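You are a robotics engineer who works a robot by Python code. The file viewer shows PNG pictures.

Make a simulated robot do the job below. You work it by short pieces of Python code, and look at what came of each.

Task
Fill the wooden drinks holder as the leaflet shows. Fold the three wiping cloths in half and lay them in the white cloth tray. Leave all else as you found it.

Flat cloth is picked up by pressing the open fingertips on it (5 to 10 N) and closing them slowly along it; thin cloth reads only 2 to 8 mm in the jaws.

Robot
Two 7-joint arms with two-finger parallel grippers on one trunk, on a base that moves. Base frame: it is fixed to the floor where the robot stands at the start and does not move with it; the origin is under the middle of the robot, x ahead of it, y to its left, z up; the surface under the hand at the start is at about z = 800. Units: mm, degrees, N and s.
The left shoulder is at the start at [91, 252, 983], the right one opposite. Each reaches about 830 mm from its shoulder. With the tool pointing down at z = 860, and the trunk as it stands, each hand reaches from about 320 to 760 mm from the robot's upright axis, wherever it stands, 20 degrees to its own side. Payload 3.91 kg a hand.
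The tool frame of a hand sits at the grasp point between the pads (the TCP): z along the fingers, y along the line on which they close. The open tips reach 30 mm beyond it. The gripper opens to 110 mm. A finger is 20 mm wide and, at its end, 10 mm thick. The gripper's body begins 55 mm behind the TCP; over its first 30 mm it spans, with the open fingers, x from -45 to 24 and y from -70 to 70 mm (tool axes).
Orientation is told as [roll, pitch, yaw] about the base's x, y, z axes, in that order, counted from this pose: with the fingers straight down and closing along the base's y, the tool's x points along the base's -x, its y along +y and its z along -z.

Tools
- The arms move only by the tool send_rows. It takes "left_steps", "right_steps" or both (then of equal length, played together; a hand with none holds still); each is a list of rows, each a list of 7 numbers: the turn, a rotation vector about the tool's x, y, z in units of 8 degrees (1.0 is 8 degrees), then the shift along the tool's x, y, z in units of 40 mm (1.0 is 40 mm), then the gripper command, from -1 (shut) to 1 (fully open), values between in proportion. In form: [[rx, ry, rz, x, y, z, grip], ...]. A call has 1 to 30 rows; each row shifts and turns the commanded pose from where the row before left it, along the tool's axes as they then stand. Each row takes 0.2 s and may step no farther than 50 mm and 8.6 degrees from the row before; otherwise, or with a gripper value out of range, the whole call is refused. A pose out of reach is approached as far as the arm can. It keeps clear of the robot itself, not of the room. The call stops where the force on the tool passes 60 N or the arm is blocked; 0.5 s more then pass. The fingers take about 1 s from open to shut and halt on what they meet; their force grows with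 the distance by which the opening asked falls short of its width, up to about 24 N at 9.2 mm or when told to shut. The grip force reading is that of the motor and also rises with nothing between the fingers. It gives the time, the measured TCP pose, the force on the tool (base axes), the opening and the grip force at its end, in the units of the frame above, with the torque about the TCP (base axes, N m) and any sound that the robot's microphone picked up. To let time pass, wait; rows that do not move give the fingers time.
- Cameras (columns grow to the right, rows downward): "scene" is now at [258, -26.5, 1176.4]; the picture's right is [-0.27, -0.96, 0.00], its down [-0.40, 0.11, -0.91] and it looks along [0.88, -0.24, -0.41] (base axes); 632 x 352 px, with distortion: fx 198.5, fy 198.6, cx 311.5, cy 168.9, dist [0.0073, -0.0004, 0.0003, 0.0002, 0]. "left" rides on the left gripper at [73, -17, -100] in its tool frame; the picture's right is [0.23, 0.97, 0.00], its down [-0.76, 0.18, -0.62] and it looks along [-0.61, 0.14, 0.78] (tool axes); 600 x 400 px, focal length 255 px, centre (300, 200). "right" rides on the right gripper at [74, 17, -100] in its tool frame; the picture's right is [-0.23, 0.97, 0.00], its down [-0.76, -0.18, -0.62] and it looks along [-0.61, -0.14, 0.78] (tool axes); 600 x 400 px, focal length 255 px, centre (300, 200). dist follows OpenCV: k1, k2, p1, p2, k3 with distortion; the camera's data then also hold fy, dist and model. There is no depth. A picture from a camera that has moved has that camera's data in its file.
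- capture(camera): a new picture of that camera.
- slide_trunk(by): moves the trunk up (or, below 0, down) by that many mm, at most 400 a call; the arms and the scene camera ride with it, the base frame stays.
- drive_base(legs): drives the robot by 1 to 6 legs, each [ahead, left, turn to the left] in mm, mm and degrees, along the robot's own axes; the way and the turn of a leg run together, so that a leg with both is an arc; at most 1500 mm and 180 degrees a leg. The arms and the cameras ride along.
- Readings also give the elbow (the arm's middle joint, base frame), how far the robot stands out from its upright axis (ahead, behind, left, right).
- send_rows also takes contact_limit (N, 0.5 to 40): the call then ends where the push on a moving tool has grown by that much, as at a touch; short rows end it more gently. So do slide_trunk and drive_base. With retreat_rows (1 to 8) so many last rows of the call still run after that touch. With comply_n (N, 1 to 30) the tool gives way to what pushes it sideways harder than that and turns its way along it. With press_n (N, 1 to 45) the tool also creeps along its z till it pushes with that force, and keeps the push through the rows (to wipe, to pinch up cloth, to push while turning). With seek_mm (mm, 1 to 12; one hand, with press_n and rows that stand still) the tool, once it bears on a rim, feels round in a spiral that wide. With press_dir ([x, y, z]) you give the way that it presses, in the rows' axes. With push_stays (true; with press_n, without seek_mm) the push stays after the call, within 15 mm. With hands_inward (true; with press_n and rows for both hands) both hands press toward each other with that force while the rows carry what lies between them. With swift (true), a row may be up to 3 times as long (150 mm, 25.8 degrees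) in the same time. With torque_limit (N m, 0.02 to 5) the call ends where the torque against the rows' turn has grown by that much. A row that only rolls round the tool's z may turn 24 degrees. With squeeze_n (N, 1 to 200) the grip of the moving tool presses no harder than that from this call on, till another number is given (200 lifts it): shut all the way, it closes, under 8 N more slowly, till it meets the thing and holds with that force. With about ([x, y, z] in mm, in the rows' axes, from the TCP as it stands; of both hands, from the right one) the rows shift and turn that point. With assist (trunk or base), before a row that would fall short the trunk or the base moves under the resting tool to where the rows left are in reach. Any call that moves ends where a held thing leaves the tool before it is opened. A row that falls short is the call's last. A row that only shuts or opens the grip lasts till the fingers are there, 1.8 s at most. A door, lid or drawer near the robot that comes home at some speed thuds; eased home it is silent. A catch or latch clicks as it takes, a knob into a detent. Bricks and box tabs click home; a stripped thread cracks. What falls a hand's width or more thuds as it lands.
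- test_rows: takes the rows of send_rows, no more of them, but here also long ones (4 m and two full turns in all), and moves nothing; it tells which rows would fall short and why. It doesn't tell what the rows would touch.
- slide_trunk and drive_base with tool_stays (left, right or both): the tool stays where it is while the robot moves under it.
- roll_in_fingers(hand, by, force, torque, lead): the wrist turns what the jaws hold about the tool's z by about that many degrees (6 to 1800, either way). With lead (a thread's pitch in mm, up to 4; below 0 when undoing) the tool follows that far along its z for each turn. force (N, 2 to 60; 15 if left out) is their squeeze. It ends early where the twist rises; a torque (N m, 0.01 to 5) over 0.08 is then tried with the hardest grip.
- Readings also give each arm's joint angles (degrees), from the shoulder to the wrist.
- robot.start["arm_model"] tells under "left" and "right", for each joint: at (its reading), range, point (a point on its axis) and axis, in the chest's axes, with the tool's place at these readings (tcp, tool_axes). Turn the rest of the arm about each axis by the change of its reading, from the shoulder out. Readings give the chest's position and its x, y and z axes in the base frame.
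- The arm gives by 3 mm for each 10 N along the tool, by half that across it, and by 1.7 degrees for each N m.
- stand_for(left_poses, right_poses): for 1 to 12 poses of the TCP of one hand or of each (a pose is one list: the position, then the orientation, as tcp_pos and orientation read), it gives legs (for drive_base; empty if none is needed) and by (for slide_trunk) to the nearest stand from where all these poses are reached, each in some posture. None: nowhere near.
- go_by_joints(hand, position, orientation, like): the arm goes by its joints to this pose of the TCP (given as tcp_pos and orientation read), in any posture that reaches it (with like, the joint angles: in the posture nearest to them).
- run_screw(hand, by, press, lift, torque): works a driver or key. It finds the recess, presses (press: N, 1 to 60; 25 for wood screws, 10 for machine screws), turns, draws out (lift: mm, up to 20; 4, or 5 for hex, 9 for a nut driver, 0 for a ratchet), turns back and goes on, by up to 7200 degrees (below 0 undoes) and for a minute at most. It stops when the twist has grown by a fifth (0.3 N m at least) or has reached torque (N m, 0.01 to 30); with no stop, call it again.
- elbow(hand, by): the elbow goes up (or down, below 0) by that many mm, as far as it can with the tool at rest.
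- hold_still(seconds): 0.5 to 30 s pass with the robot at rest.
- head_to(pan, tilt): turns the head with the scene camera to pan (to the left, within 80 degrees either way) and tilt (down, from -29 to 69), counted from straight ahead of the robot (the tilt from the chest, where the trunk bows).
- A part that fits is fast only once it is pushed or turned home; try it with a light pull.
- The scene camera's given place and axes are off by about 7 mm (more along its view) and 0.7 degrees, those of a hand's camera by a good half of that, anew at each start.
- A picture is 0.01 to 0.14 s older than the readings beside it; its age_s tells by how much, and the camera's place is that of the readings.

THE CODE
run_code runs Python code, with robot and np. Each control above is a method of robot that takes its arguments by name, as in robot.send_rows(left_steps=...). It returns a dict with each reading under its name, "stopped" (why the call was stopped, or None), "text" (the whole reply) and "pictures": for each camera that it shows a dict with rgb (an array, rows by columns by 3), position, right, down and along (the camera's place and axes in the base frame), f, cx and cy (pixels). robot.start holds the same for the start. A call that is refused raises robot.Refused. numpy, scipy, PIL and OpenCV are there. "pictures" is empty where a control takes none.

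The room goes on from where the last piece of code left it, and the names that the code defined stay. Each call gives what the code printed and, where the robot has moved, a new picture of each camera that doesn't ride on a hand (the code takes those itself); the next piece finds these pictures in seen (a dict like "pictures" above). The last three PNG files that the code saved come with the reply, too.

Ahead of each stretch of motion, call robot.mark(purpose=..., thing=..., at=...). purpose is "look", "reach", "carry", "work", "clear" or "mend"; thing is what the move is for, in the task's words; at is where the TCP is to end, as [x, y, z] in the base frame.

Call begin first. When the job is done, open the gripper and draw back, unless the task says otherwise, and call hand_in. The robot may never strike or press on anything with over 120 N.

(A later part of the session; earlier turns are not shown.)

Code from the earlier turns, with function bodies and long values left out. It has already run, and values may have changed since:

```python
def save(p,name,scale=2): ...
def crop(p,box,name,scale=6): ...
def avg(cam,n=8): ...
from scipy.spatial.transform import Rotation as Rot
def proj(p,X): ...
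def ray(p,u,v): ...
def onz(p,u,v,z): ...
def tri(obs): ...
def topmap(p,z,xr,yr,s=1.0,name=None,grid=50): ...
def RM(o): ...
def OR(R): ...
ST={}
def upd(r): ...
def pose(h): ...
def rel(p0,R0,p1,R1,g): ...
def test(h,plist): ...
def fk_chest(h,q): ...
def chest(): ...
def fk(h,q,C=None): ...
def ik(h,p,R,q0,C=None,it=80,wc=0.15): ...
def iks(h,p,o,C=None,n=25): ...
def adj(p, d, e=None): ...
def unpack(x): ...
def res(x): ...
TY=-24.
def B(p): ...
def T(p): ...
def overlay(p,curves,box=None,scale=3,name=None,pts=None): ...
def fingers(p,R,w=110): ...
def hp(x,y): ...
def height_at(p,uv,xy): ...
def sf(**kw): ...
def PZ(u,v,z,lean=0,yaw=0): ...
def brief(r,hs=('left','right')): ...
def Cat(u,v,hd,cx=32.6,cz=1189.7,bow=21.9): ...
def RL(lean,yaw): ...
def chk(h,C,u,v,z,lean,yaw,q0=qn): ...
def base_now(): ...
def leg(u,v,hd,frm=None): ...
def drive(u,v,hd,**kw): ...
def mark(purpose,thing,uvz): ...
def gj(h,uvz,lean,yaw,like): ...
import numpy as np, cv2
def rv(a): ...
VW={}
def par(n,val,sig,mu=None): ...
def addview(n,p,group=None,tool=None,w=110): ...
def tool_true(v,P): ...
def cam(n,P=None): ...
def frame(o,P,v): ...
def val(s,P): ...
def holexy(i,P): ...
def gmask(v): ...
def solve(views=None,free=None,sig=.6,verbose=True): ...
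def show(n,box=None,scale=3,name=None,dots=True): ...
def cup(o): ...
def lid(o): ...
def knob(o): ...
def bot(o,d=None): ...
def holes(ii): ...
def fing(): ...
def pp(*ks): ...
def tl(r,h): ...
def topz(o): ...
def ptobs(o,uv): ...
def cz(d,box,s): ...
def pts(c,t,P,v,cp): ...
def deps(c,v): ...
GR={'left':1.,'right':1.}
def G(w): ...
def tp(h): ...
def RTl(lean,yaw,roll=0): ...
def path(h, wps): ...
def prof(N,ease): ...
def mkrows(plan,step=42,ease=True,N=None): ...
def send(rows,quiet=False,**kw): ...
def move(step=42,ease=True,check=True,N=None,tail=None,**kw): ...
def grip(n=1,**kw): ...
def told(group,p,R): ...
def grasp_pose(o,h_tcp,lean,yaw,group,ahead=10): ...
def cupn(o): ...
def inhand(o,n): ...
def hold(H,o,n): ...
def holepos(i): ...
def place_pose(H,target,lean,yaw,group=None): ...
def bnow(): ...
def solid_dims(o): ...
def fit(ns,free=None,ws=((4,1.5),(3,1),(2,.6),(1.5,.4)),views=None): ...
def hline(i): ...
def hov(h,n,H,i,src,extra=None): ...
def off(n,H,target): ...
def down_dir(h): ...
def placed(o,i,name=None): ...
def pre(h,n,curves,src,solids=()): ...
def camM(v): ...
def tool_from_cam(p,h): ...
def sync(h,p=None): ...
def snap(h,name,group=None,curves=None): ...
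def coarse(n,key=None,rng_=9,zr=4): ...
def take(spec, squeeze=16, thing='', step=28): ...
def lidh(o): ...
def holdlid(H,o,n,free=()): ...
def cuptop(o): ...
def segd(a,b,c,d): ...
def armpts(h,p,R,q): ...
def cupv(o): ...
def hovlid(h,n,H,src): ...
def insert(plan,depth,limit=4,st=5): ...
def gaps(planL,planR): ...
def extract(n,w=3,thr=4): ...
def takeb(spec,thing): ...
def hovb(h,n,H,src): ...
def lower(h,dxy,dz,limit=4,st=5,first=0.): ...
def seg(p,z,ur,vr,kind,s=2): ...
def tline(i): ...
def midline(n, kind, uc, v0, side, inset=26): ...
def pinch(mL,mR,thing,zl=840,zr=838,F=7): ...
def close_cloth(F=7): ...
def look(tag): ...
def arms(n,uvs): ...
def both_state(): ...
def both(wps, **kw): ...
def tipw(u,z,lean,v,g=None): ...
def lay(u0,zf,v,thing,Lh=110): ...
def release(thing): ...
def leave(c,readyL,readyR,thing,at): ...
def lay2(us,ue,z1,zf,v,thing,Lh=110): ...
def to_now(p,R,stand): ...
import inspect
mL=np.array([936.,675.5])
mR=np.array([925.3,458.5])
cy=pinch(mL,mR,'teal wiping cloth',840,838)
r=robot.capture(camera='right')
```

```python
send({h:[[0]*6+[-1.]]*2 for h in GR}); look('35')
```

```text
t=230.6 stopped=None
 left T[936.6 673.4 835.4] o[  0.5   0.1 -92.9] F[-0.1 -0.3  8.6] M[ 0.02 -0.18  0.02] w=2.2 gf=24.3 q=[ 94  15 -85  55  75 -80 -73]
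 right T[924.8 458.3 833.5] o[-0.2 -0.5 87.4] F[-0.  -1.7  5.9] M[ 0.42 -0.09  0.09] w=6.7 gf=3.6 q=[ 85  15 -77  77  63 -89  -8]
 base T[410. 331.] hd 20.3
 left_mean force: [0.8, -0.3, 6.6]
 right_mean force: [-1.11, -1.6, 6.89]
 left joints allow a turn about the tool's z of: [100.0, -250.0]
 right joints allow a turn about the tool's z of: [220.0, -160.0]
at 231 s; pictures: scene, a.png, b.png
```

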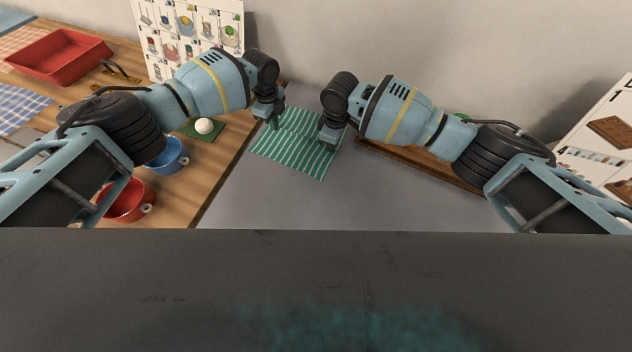

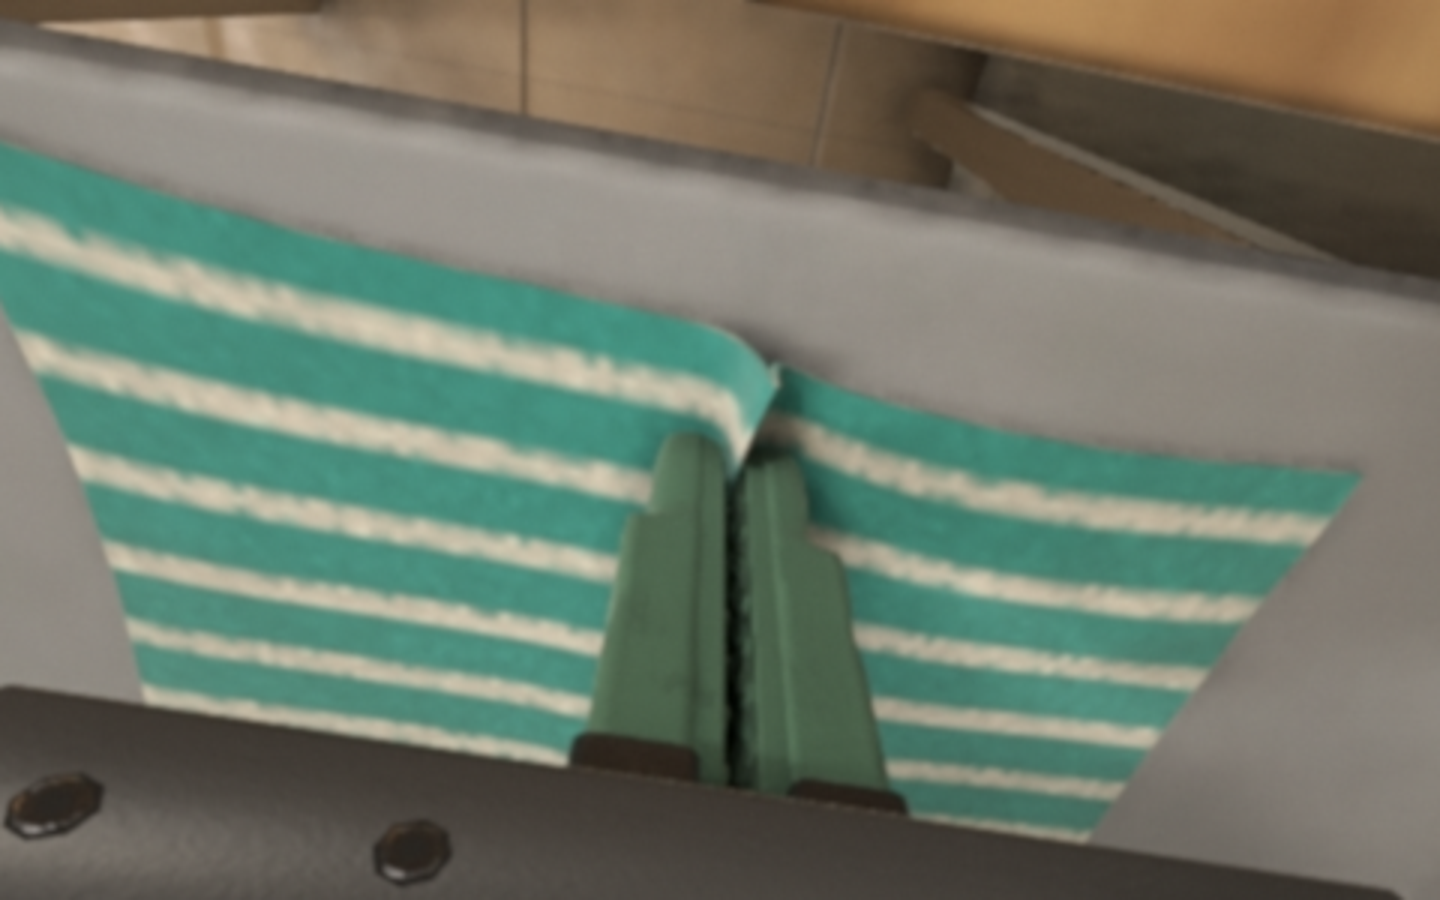

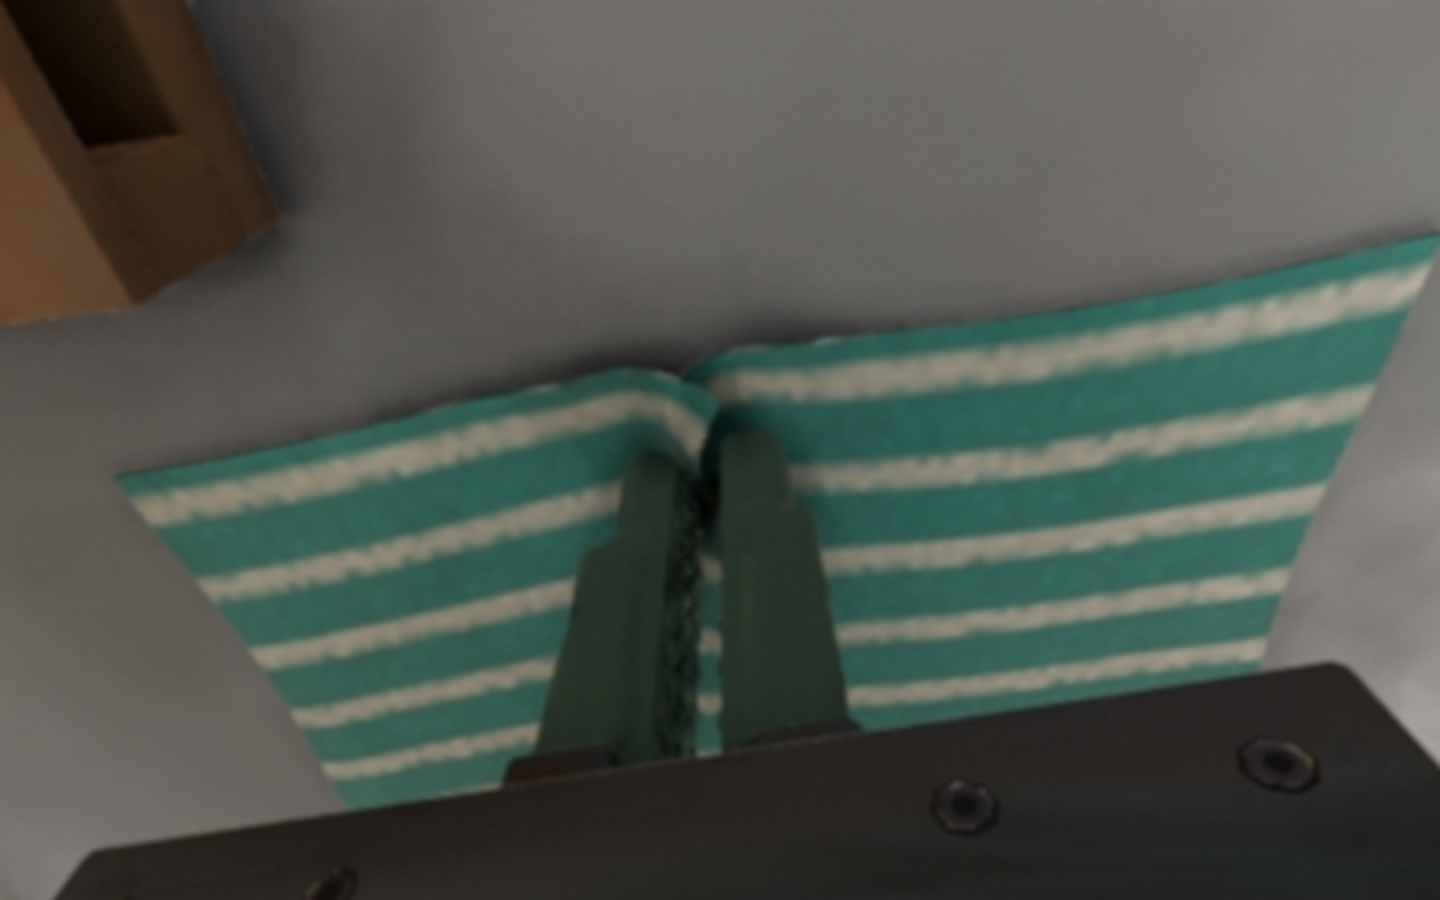

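```python
mark('mend','teal wiping cloth',tp('right')[0])
r=send({'right':[[0]*6+[-1.]]*2},squeeze_n=23); print(r['text'][:1200] if r else None)
```

```text
t=231.1 stopped=None
 right T[924.8 458.3 833.5] o[-0.2 -0.5 87.4] F[-0.2 -1.7  7. ] M[ 0.4  -0.09  0.09] w=6.7 gf=3.7 q=[ 85  15 -77  77  63 -89  -8]
 base T[410. 331.] hd 20.3
 left_mean force: [0.38, -0.15, 8.43]
 right_mean force: [-0.88, -1.48, 6.84]
 right joints allow a turn about the tool's z of: [220.0, -160.0]
clock: 231.1
left_tcp_pos: [1129.5, 234.2, 835.4]
left_orientation: [0.5, 0.1, -116.9]
left_force: [0.5, 0.0, 8.6]
left_mean force: [0.38, -0.15, 8.43]
left_moment: [-0.08, -0.17, 0.02]
left_gripper_width: 2.2
left_gripper_force: 24.1
left_joint angles: [93.5, 15.1, -84.6, 54.7, 75.1, -79.9, -73.1]
left_elbow: [891.2, 422.9, 1083.9]
right_tcp_pos: [1031.2, 42.5, 833.5]
right_orientation: [-0.2, -0.5, 63.4]
right_force: [-0.9, -1.5, 7.0]
right_mean force: [-0.88, -1.48, 6.84]
right_moment: [0.33, -0.25, 0.09]
right_gripper_width: 6.7
right_gripper_force: 3.7
right_joint angles: [84.6, 15.0, -76.6, 76.8, 63.2, -88.8, -8.3]
right_elbow: [833.1, -195.0, 1039.9]
right joints allow a turn about the tool's z of: [220.0, -160.0]
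trunk travel left (down, up): [-443.0, 72.0]
robot x, y, heading: [508.7, 135.5, -3.7]
stands out: [670.0, 280.0, 380.0, 380.0]
chest position: [538.4, 135.3, 1191.3]
chest axes: [[0.9273, -0.0613, -0.3692], [0.066, 0.9978, 0.0], [0.3684, -0.0244, 0.9293]]
head pan, tilt: [-0.1, 61.9]
at 231 s; pictures: scene
```

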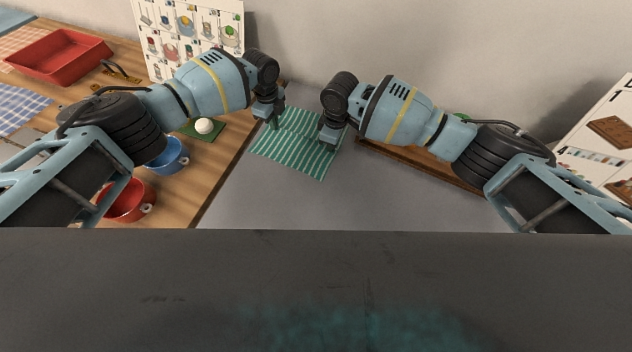

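```python
r=send({'right':[[0]*6+[G(13)],[0]*6+[-1.],[0]*6+[-1.]]},squeeze_n=200); look('35')
```

```text
t=237.5 stopped=None
 right T[924.8 458.4 833.8] o[-0.4 -0.6 87.5] F[ 0.6 -1.6  1.5] M[ 0.48 -0.12  0.1 ] w=2.8 gf=4.7 q=[ 85  15 -77  77  63 -89  -8]
 base T[410. 331.] hd 20.3
 left_mean force: [-0.02, -0.2, 8.9]
 right_mean force: [-0.34, -1.8, 1.36]
 right joints allow a turn about the tool's z of: [220.0, -160.0]
at 238 s; pictures: scene, a.png, b.png
```

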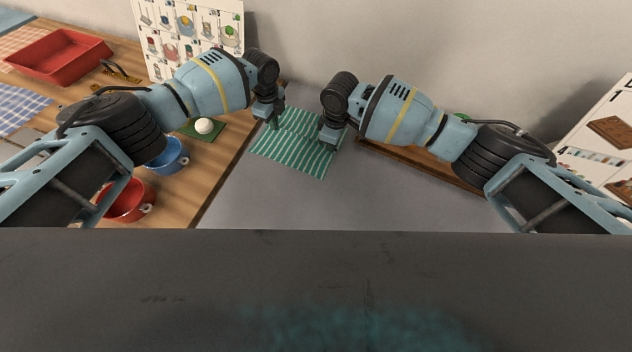

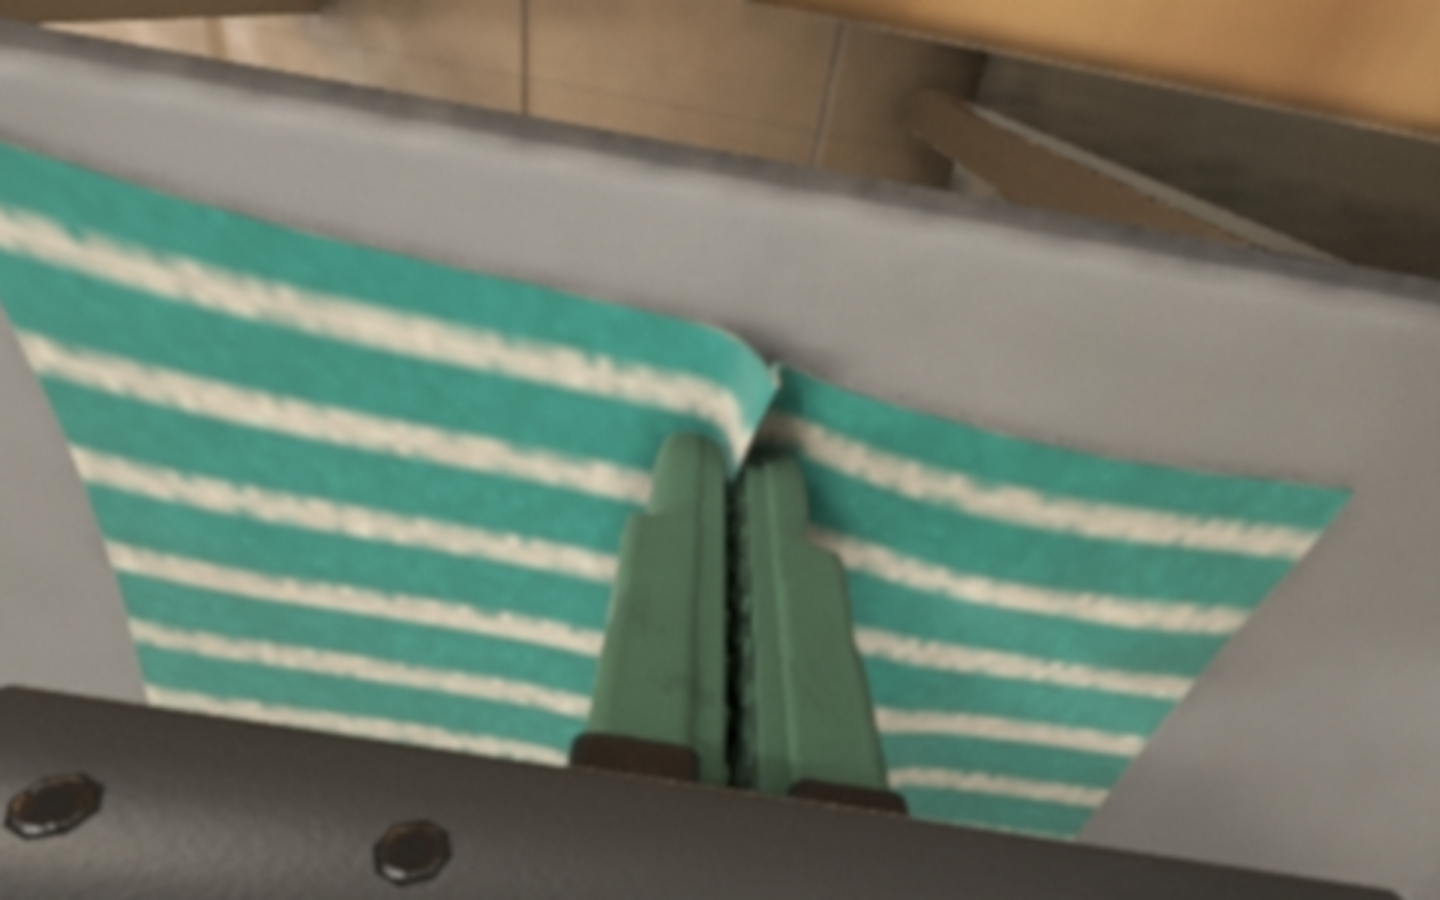

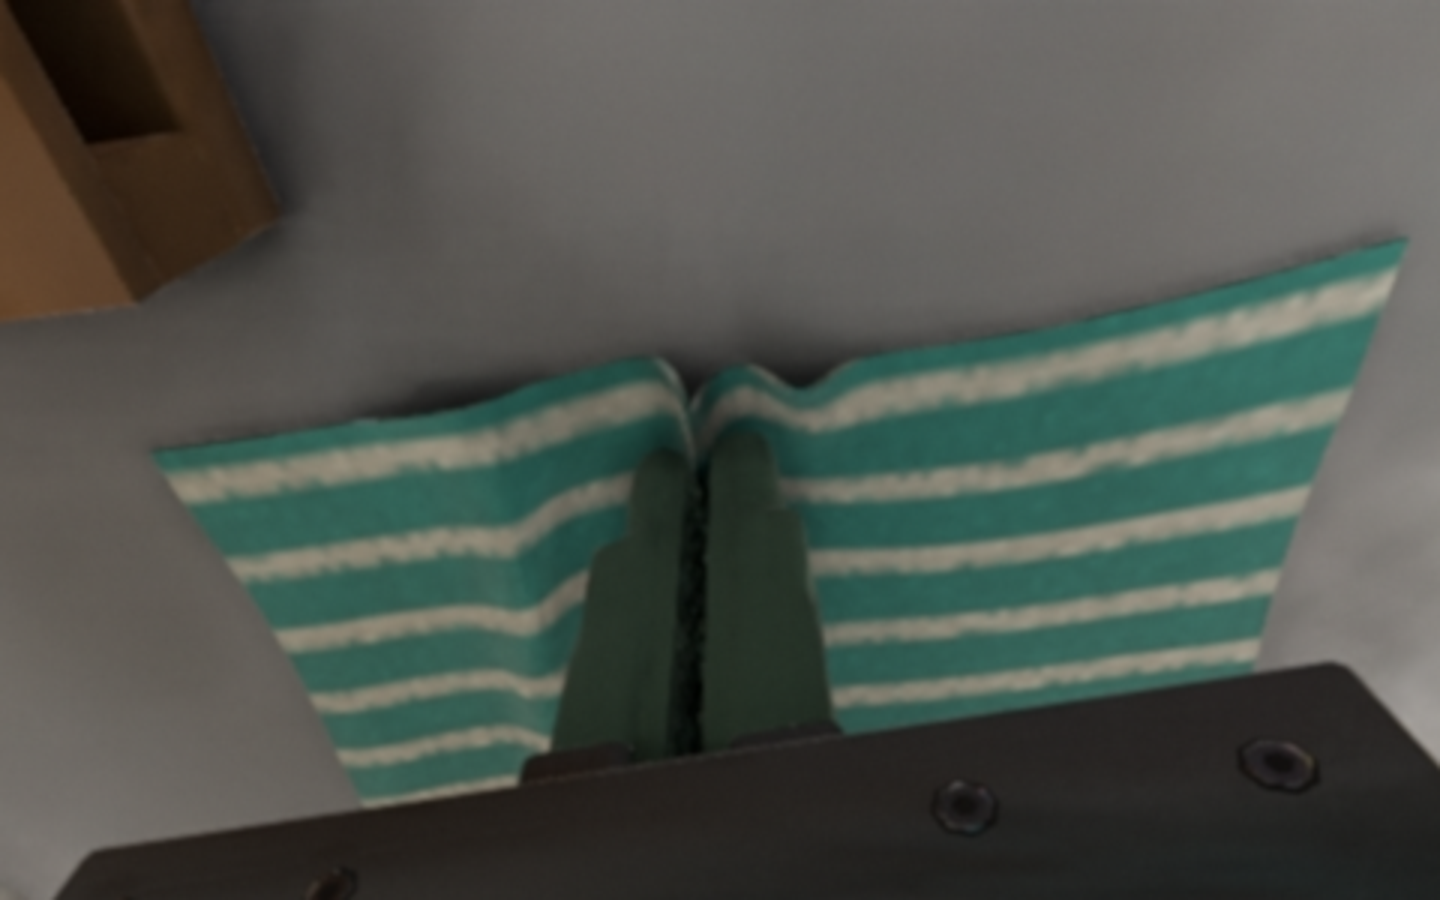

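```python
print(r['text']); print(r.keys())
crop(VW['R35'],(230,100,360,260),'b.png',7); crop(VW['S35'],(220,70,380,200),'a.png',7)
```

```text
clock: 237.5
left_tcp_pos: [1129.6, 234.2, 835.4]
left_orientation: [0.4, 0.1, -117.0]
left_force: [0.0, -0.2, 8.9]
left_mean force: [-0.02, -0.2, 8.9]
left_moment: [-0.01, -0.11, 0.02]
left_gripper_width: 2.2
left_gripper_force: 24.2
left_joint angles: [93.5, 15.1, -84.6, 54.7, 75.1, -80.0, -73.1]
left_elbow: [891.2, 422.9, 1083.9]
right_tcp_pos: [1031.3, 42.6, 833.8]
right_orientation: [-0.4, -0.6, 63.5]
right_force: [-0.1, -1.7, 1.5]
right_mean force: [-0.34, -1.8, 1.36]
right_moment: [0.39, -0.3, 0.1]
right_gripper_width: 2.8
right_gripper_force: 4.7
right_joint angles: [84.6, 15.1, -76.6, 77.0, 63.0, -88.8, -8.3]
right_elbow: [833.1, -195.0, 1039.9]
right joints allow a turn about the tool's z of: [220.0, -160.0]
trunk travel left (down, up): [-443.0, 72.0]
robot x, y, heading: [508.7, 135.5, -3.7]
stands out: [670.0, 280.0, 380.0, 380.0]
chest position: [538.7, 135.3, 1191.2]
chest axes: [[0.9272, -0.0613, -0.3696], [0.066, 0.9978, 0.0001], [0.3688, -0.0245, 0.9292]]
head pan, tilt: [-0.1, 61.9]
dict_keys(['stopped', 'text', 'clock', 'left_tcp_pos', 'left_orientation', 'left_force', 'left_mean force', 'left_moment', 'left_gripper_width', 'left_gripper_force', 'left_joint angles', 'left_elbow', 'right_tcp_pos', 'right_orientation', 'right_force', 'right_mean force', 'right_moment', 'right_gripper_width', 'right_gripper_force', 'right_joint angles', 'right_elbow', "right joints allow a turn about the tool's z of", 'trunk travel left (down, up)', 'robot x, y, heading', 'stands out', 'chest position', 'chest axes', 'head pan, tilt', 'pictures'])
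at 238 s; pictures: b.png, a.png
```

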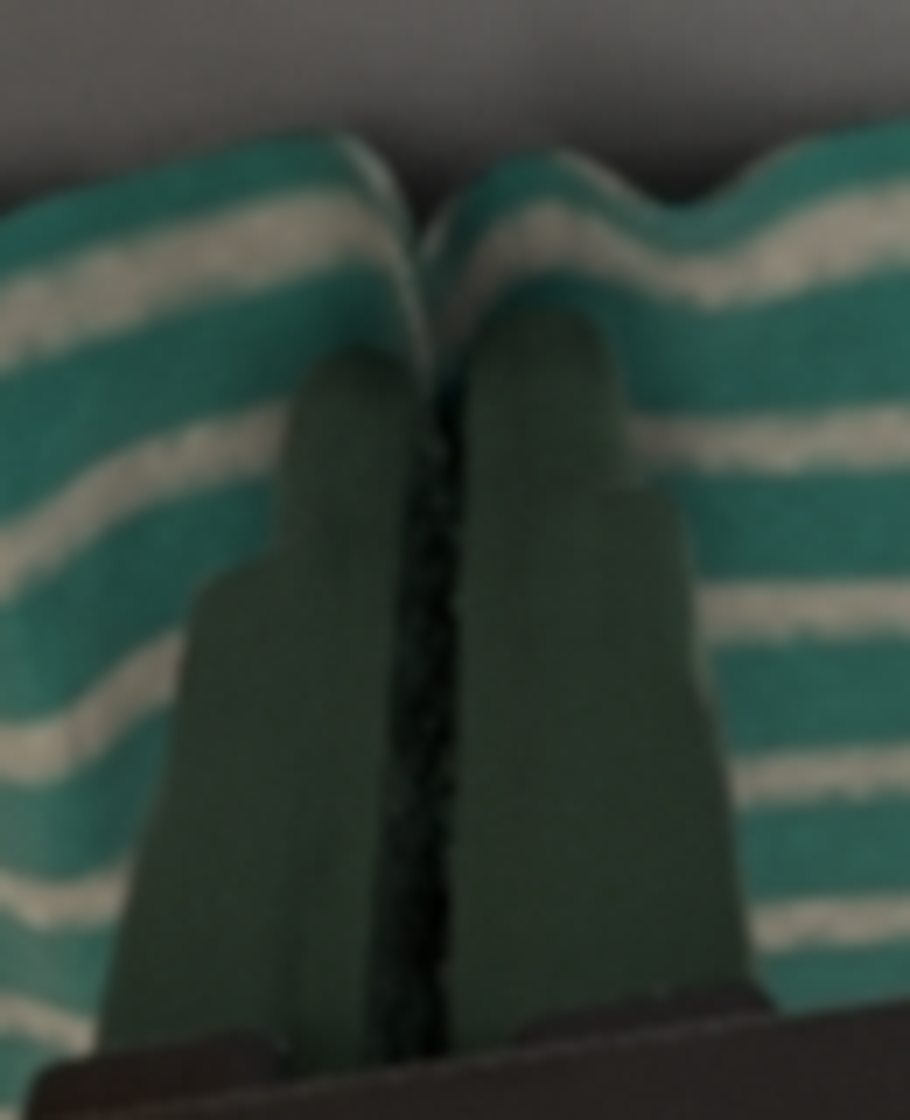

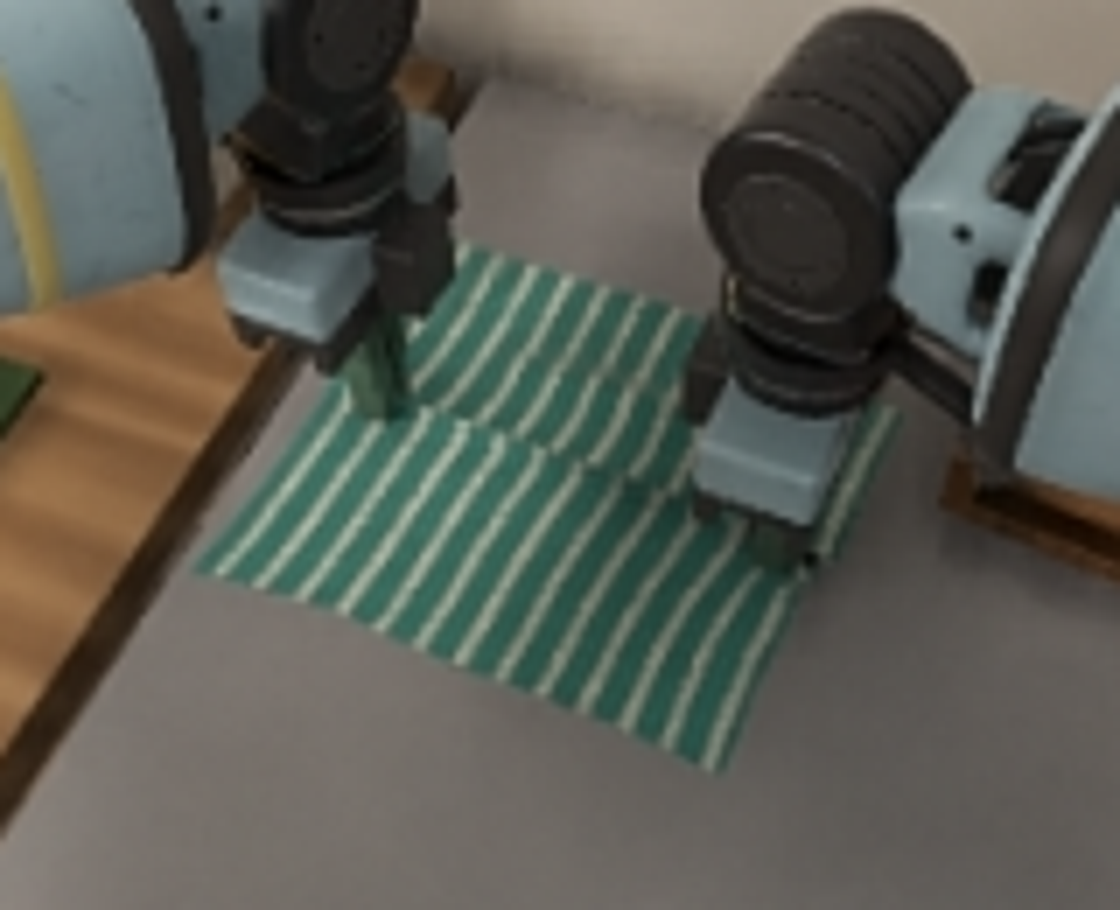

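```python
r=brief(robot.hold_still(seconds=1.0))
```

```text
t=238.5 stopped=None
 left T[936.7 673.4 835.4] o[  0.4   0.1 -93. ] F[ 0.1 -0.2  9. ] M[ 0.04 -0.1   0.02] w=2.2 gf=23.7 q=[ 94  15 -85  55  75 -80 -73]
 right T[924.8 458.4 833.8] o[-0.4 -0.6 87.5] F[ 0.7 -1.6  1.5] M[ 0.48 -0.12  0.09] w=2.8 gf=4.1 q=[ 85  15 -77  77  63 -89  -8]
 base T[410. 331.] hd 20.3
 left_mean force: [0.06, -0.2, 8.96]
 right_mean force: [-0.07, -1.67, 1.57]
at 239 s; pictures: scene
```

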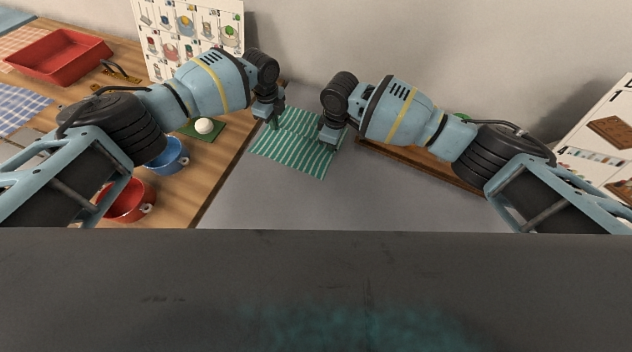

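```python
c,d,_,_=both_state(); SP=np.hypot(d[0],d[1])-2; DZ=1.5; cy=-np.degrees(np.arctan2(d[0],d[1])); print(c,SP,cy)
c0=c.copy()
mark('work','teal wiping cloth',tp('left')[0]+[0,0,170])
both([(c+[0,0,45],cy,0)],step=16); look('36')
```

```text
[930.74783831 565.89329735 834.6       ] 213.3449558266922 -3.1600015426847237
t=240.0 stopped=None
 left T[936.1 673.5 875.7] o[ -0.2  -0.2 -93. ] F[-0.7 -0.6 -1. ] M[ 0.01 -0.09  0.  ] w=2.2 gf=23.8 q=[ 96  17 -83  59  76 -85 -72]
 right T[925.6 459.8 874.7] o[ 0.1  0.6 86.6] F[-0.4 -2.3 -0.6] M[ 0.43 -0.1   0.08] w=2.8 gf=4.3 q=[ 88  15 -74  79  66 -94  -6]
 base T[410. 331.] hd 20.3
 left joints allow a turn about the tool's z of: [100.0, -250.0]
 right joints allow a turn about the tool's z of: [200.0, -170.0]
at 240 s; pictures: scene, a.png, b.png
```

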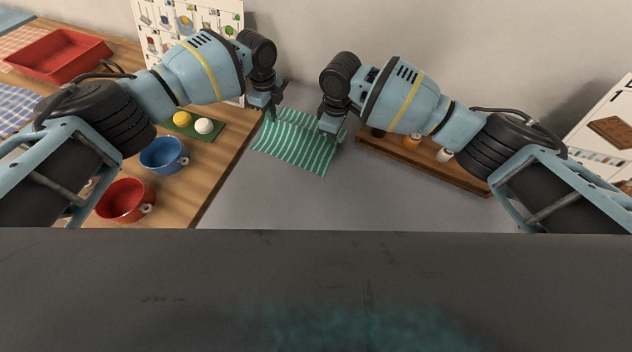

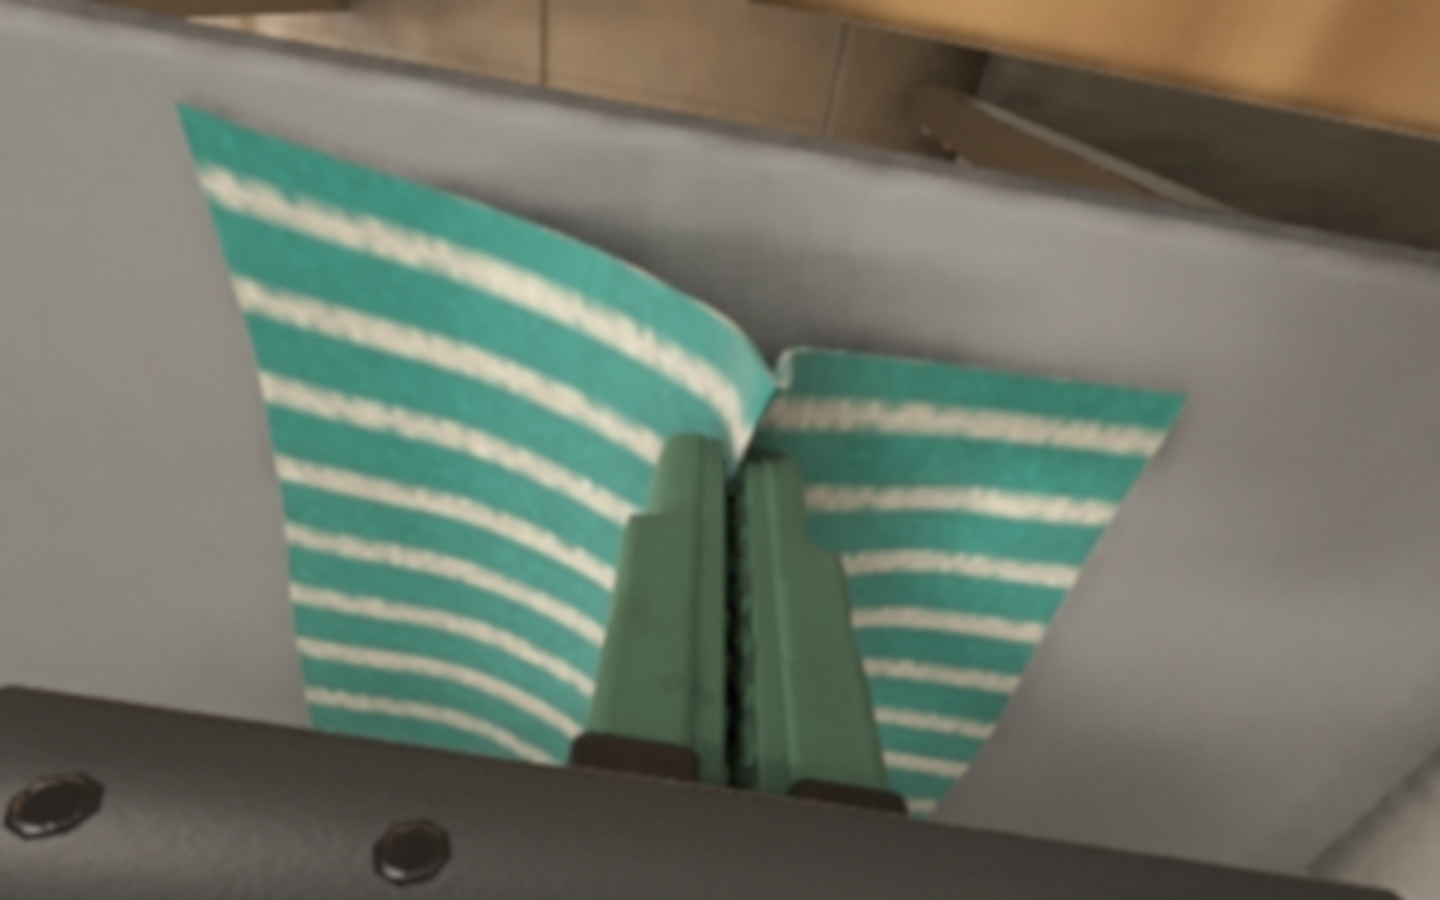

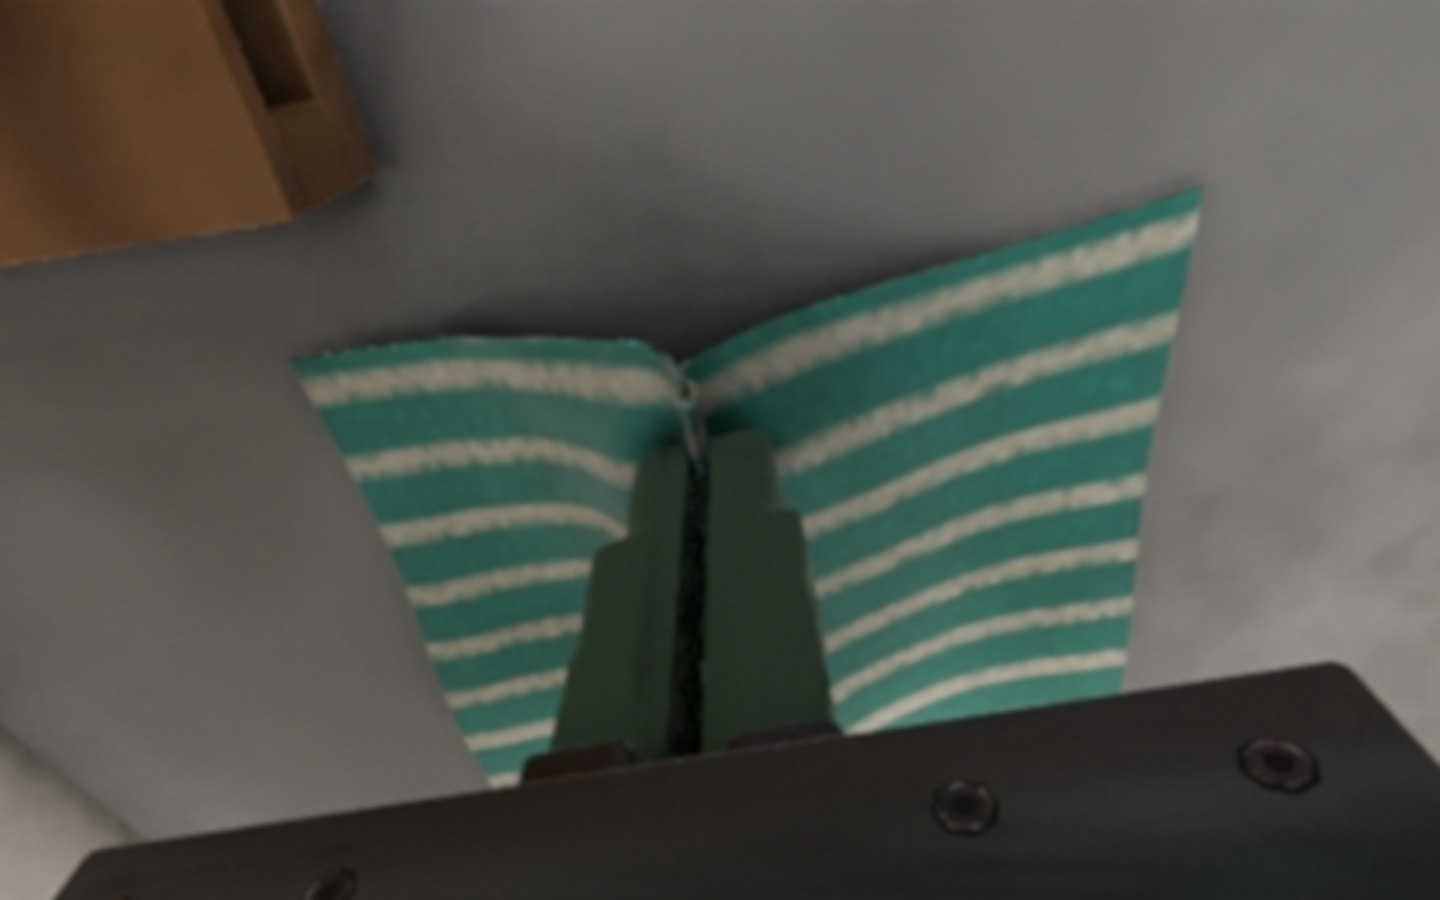

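```python
print(list(VW.keys())[-16:])
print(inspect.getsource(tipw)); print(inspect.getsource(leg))
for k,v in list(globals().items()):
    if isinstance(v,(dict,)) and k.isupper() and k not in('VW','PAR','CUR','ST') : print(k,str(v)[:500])
def arc(rel,n=9):
    b=bnow(); h0=ST['robot x, y, heading'][2]-TY; out=[]
    for x in np.linspace(0,1,n):
        p=b*(1-x)+np.array([325,-205,0])*x; Q=rv([0,0,h0*(1-x)])
        out.append([np.round((p+Q@np.array([rel[0],rel[1]+s*135,0]))[:2]).tolist() for s in(1,-1)])
    return out
for rel in [(525,-57),(490,-57)]:
    print(rel); [print(a) for a in arc(rel)]
```

```text
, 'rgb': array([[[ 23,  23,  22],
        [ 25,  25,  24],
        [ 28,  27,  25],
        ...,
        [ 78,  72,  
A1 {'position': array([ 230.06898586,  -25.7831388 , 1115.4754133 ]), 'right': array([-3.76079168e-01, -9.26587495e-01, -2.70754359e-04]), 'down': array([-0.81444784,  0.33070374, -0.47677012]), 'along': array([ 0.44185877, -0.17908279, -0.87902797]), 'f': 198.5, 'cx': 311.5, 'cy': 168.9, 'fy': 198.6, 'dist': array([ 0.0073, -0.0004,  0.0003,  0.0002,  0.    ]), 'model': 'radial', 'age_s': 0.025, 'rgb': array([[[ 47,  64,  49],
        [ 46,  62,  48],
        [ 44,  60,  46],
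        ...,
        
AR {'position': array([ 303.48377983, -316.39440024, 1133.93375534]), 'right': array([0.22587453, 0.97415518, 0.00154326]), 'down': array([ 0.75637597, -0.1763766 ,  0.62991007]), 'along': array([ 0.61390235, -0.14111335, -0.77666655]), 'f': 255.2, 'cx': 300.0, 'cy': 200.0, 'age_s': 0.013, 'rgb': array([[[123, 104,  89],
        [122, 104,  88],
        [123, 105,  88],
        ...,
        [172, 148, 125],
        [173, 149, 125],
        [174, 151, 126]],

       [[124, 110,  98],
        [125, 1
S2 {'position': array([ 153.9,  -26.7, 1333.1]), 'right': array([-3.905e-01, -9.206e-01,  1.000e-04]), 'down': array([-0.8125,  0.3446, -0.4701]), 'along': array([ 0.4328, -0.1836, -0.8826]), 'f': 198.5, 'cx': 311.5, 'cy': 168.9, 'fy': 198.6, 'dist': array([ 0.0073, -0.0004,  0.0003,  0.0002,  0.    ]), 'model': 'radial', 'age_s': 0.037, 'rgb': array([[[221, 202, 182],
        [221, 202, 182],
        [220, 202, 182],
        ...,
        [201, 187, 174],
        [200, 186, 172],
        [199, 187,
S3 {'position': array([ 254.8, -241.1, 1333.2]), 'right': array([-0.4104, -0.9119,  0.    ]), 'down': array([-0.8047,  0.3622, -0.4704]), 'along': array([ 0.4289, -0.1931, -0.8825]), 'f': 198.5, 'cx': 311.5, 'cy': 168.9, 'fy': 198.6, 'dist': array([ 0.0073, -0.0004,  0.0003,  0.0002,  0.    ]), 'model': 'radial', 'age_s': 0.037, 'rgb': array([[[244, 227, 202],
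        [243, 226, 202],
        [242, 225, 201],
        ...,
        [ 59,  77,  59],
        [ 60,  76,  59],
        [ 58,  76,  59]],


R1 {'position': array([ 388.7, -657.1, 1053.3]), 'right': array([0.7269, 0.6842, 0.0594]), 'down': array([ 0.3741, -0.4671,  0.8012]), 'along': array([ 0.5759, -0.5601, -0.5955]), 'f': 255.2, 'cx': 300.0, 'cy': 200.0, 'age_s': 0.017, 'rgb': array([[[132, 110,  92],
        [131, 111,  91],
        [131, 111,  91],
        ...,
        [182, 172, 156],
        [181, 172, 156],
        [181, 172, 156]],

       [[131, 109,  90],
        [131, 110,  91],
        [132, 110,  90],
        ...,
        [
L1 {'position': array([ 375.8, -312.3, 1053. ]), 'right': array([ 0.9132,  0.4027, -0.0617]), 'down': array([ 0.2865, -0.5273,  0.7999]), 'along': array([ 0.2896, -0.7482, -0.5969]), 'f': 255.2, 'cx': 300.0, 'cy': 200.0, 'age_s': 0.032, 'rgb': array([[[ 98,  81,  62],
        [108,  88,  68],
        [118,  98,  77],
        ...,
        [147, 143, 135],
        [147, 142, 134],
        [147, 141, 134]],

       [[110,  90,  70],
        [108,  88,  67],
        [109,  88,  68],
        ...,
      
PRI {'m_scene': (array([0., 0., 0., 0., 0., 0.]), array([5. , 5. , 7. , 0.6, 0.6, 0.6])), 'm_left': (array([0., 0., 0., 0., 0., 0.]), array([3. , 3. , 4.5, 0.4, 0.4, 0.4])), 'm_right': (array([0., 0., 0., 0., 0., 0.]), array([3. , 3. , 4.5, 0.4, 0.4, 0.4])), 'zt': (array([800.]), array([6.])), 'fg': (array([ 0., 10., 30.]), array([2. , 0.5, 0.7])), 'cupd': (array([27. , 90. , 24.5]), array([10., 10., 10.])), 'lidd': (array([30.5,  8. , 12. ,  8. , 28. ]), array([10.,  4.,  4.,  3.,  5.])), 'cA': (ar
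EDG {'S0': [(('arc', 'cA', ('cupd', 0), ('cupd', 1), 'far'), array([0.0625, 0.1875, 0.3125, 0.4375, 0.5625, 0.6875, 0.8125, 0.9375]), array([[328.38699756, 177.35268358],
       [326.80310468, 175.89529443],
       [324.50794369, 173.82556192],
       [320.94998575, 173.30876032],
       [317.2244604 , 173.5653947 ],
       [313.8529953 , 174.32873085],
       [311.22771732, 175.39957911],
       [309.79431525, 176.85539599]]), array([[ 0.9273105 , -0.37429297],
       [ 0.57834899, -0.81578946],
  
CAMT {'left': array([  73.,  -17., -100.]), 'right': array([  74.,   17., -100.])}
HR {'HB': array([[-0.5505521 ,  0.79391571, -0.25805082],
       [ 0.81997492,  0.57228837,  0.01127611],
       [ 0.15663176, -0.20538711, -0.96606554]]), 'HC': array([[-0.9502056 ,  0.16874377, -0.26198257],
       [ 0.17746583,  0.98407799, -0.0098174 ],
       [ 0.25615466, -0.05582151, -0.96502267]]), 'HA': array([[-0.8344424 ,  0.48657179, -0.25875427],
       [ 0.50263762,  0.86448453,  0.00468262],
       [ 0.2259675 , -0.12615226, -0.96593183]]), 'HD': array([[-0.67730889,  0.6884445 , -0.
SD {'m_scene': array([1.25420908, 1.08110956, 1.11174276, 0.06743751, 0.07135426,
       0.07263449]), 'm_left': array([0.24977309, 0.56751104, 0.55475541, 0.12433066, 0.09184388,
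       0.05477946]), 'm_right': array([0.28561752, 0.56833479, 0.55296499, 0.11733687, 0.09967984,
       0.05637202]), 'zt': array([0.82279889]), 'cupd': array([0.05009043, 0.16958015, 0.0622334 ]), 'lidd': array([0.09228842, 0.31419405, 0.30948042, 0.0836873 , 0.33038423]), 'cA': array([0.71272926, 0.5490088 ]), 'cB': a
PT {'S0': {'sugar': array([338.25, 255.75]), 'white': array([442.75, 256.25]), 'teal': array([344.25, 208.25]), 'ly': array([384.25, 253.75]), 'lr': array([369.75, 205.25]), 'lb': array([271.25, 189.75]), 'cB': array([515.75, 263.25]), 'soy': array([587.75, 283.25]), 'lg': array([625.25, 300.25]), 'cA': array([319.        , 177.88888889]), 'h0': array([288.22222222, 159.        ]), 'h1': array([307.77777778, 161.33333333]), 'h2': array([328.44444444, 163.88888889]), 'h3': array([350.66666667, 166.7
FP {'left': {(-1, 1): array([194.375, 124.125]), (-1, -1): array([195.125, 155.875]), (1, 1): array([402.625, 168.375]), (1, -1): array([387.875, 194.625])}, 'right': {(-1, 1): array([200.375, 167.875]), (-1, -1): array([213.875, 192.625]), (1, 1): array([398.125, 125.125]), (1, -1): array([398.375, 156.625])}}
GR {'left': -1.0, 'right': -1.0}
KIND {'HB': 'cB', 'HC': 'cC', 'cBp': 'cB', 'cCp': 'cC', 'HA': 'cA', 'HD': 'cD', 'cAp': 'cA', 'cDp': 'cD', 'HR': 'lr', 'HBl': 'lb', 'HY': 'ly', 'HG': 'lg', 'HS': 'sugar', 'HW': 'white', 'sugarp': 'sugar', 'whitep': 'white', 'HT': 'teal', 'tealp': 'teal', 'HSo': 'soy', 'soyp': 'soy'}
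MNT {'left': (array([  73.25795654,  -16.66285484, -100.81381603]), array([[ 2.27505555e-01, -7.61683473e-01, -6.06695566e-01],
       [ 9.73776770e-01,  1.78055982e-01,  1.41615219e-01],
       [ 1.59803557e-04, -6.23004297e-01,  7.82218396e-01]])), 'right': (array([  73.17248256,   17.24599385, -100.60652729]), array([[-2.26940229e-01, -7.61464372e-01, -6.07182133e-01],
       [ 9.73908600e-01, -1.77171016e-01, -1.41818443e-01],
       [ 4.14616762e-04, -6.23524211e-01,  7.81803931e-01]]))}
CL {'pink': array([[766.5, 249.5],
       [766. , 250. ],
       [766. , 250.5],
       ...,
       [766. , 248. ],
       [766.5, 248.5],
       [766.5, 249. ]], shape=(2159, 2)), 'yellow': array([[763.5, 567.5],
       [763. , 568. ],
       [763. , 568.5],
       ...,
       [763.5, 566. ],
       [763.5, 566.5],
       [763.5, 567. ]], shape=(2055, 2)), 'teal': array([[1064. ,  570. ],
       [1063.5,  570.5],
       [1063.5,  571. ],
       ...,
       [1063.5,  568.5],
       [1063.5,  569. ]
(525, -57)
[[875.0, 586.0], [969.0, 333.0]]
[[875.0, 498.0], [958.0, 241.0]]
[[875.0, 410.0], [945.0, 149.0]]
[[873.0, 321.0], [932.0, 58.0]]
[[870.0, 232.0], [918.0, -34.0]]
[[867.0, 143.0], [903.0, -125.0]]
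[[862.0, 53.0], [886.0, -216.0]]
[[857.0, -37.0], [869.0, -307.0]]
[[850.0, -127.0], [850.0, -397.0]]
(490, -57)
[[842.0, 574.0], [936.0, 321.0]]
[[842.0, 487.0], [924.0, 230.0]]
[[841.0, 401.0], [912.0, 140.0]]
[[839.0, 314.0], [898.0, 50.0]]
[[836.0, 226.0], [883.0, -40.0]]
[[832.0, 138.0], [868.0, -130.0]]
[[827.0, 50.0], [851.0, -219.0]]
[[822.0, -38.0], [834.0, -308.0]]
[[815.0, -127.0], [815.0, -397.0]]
at 240 s; pictures: none, as the robot has not moved
```

```python
b=bnow(); h0=ST['robot x, y, heading'][2]-TY; Q=rv([0,0,h0]); ct=b+Q@np.array([490,-45,1012.]); print(ct,h0)
SP-=2
mark('work','teal wiping cloth',ct+Q@np.array([0,SP/2,0]))
both([(c0+[0,0,110],cy,0),(c0+[-8,-15,160],cy+3,0),(ct,h0+0.5,0)],step=24); look('37')
crop(VW['S37'],(200,40,440,230),'c.png',5)
```

```text
[ 884.78544145  458.48580706 1012.        ] 20.3
Traceback (most recent call last):
  File "code100", line 4, in <module>
    both([(c0+[0,0,110],cy,0),(c0+[-8,-15,160],cy+3,0),(ct,h0+0.5,0)],step=24); look('37')
    ~~~~^^^^^^^^^^^^^^^^^^^^^^^^^^^^^^^^^^^^^^^^^^^^^^^^^^^^^^^^^^^^^^^^^^^^^^
  File "code77", line 13, in both
    return move(left=L,right=Rt,**kw)
  File "code21", line 42, in move
    rows=mkrows(plan,step,ease,N)
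  File "code21", line 31, in mkrows
    q,R1,g=f(x); rows.append([float(a) for a in rel(p,R,q,R1,g)]); p,R=q,R1
                                                ~~~^^^^^^^^^^^^
TypeError: 'tuple' object is not callable
at 240 s; pictures: none, as the robot has not moved
```

```python
import linecache,ast
for fn,ent in list(linecache.cache.items()):
    if fn.startswith('code') and len(ent)>=3:
        src=''.join(ent[2])
        try: t=ast.parse(src)
        except: continue
        for nd in t.body:
            if isinstance(nd,ast.FunctionDef) and nd.name in('rel','arc','f','n','k','v','b','Q','r','c','d','t','src','fn','ent','nd'):
                print(fn,ast.get_source_segment(src,nd))
```

```text
code7 def rel(p0,R0,p1,R1,g):
    return list(np.degrees(Rot.from_matrix(R0.T@R1).as_rotvec())/8)+list(R0.T@(p1-p0)/40)+[g]
code98 def arc(rel,n=9):
    b=bnow(); h0=ST['robot x, y, heading'][2]-TY; out=[]
    for x in np.linspace(0,1,n):
        p=b*(1-x)+np.array([325,-205,0])*x; Q=rv([0,0,h0*(1-x)])
        out.append([np.round((p+Q@np.array([rel[0],rel[1]+s*135,0]))[:2]).tolist() for s in(1,-1)])
    return out
at 240 s; pictures: none, as the robot has not moved
```

```python
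def rel(p0,R0,p1,R1,g):
    return list(np.degrees(Rot.from_matrix(R0.T@R1).as_rotvec())/8)+list(R0.T@(p1-p0)/40)+[g]
print(SP,c0,cy)
both([(c0+[0,0,110],cy,0),(c0+[-8,-15,160],cy+3,0),(ct,h0+0.5,0)],step=24); look('37')
crop(VW['S37'],(200,40,440,230),'c.png',5)
```

```text
211.3449558266922 [930.74783831 565.89329735 834.6       ] -3.1600015426847237
t=242.9 stopped=None
 left T[ 848.   555.4 1012.1] o[ -0.3   0.2 -69.4] F[-0.2 -0.3 -0.9] M[ 0.03 -0.04 -0.02] w=2.2 gf=23.8 q=[ 104   20  -77   94   84 -101  -17]
 right T[ 923.2  359.3 1011.1] o[  0.4  -0.2 111. ] F[-0.5 -4.1 -0.8] M[ 0.63 -0.09  0.08] w=2.8 gf=3.9 q=[ 101   34  -73  101   84 -102  -26]
 base T[410. 331.] hd 20.3
 left joints allow a turn about the tool's z of: [150.0, -190.0]
 right joints allow a turn about the tool's z of: [200.0, -140.0]
at 244 s; pictures: scene, a.png, b.png, c.png
```

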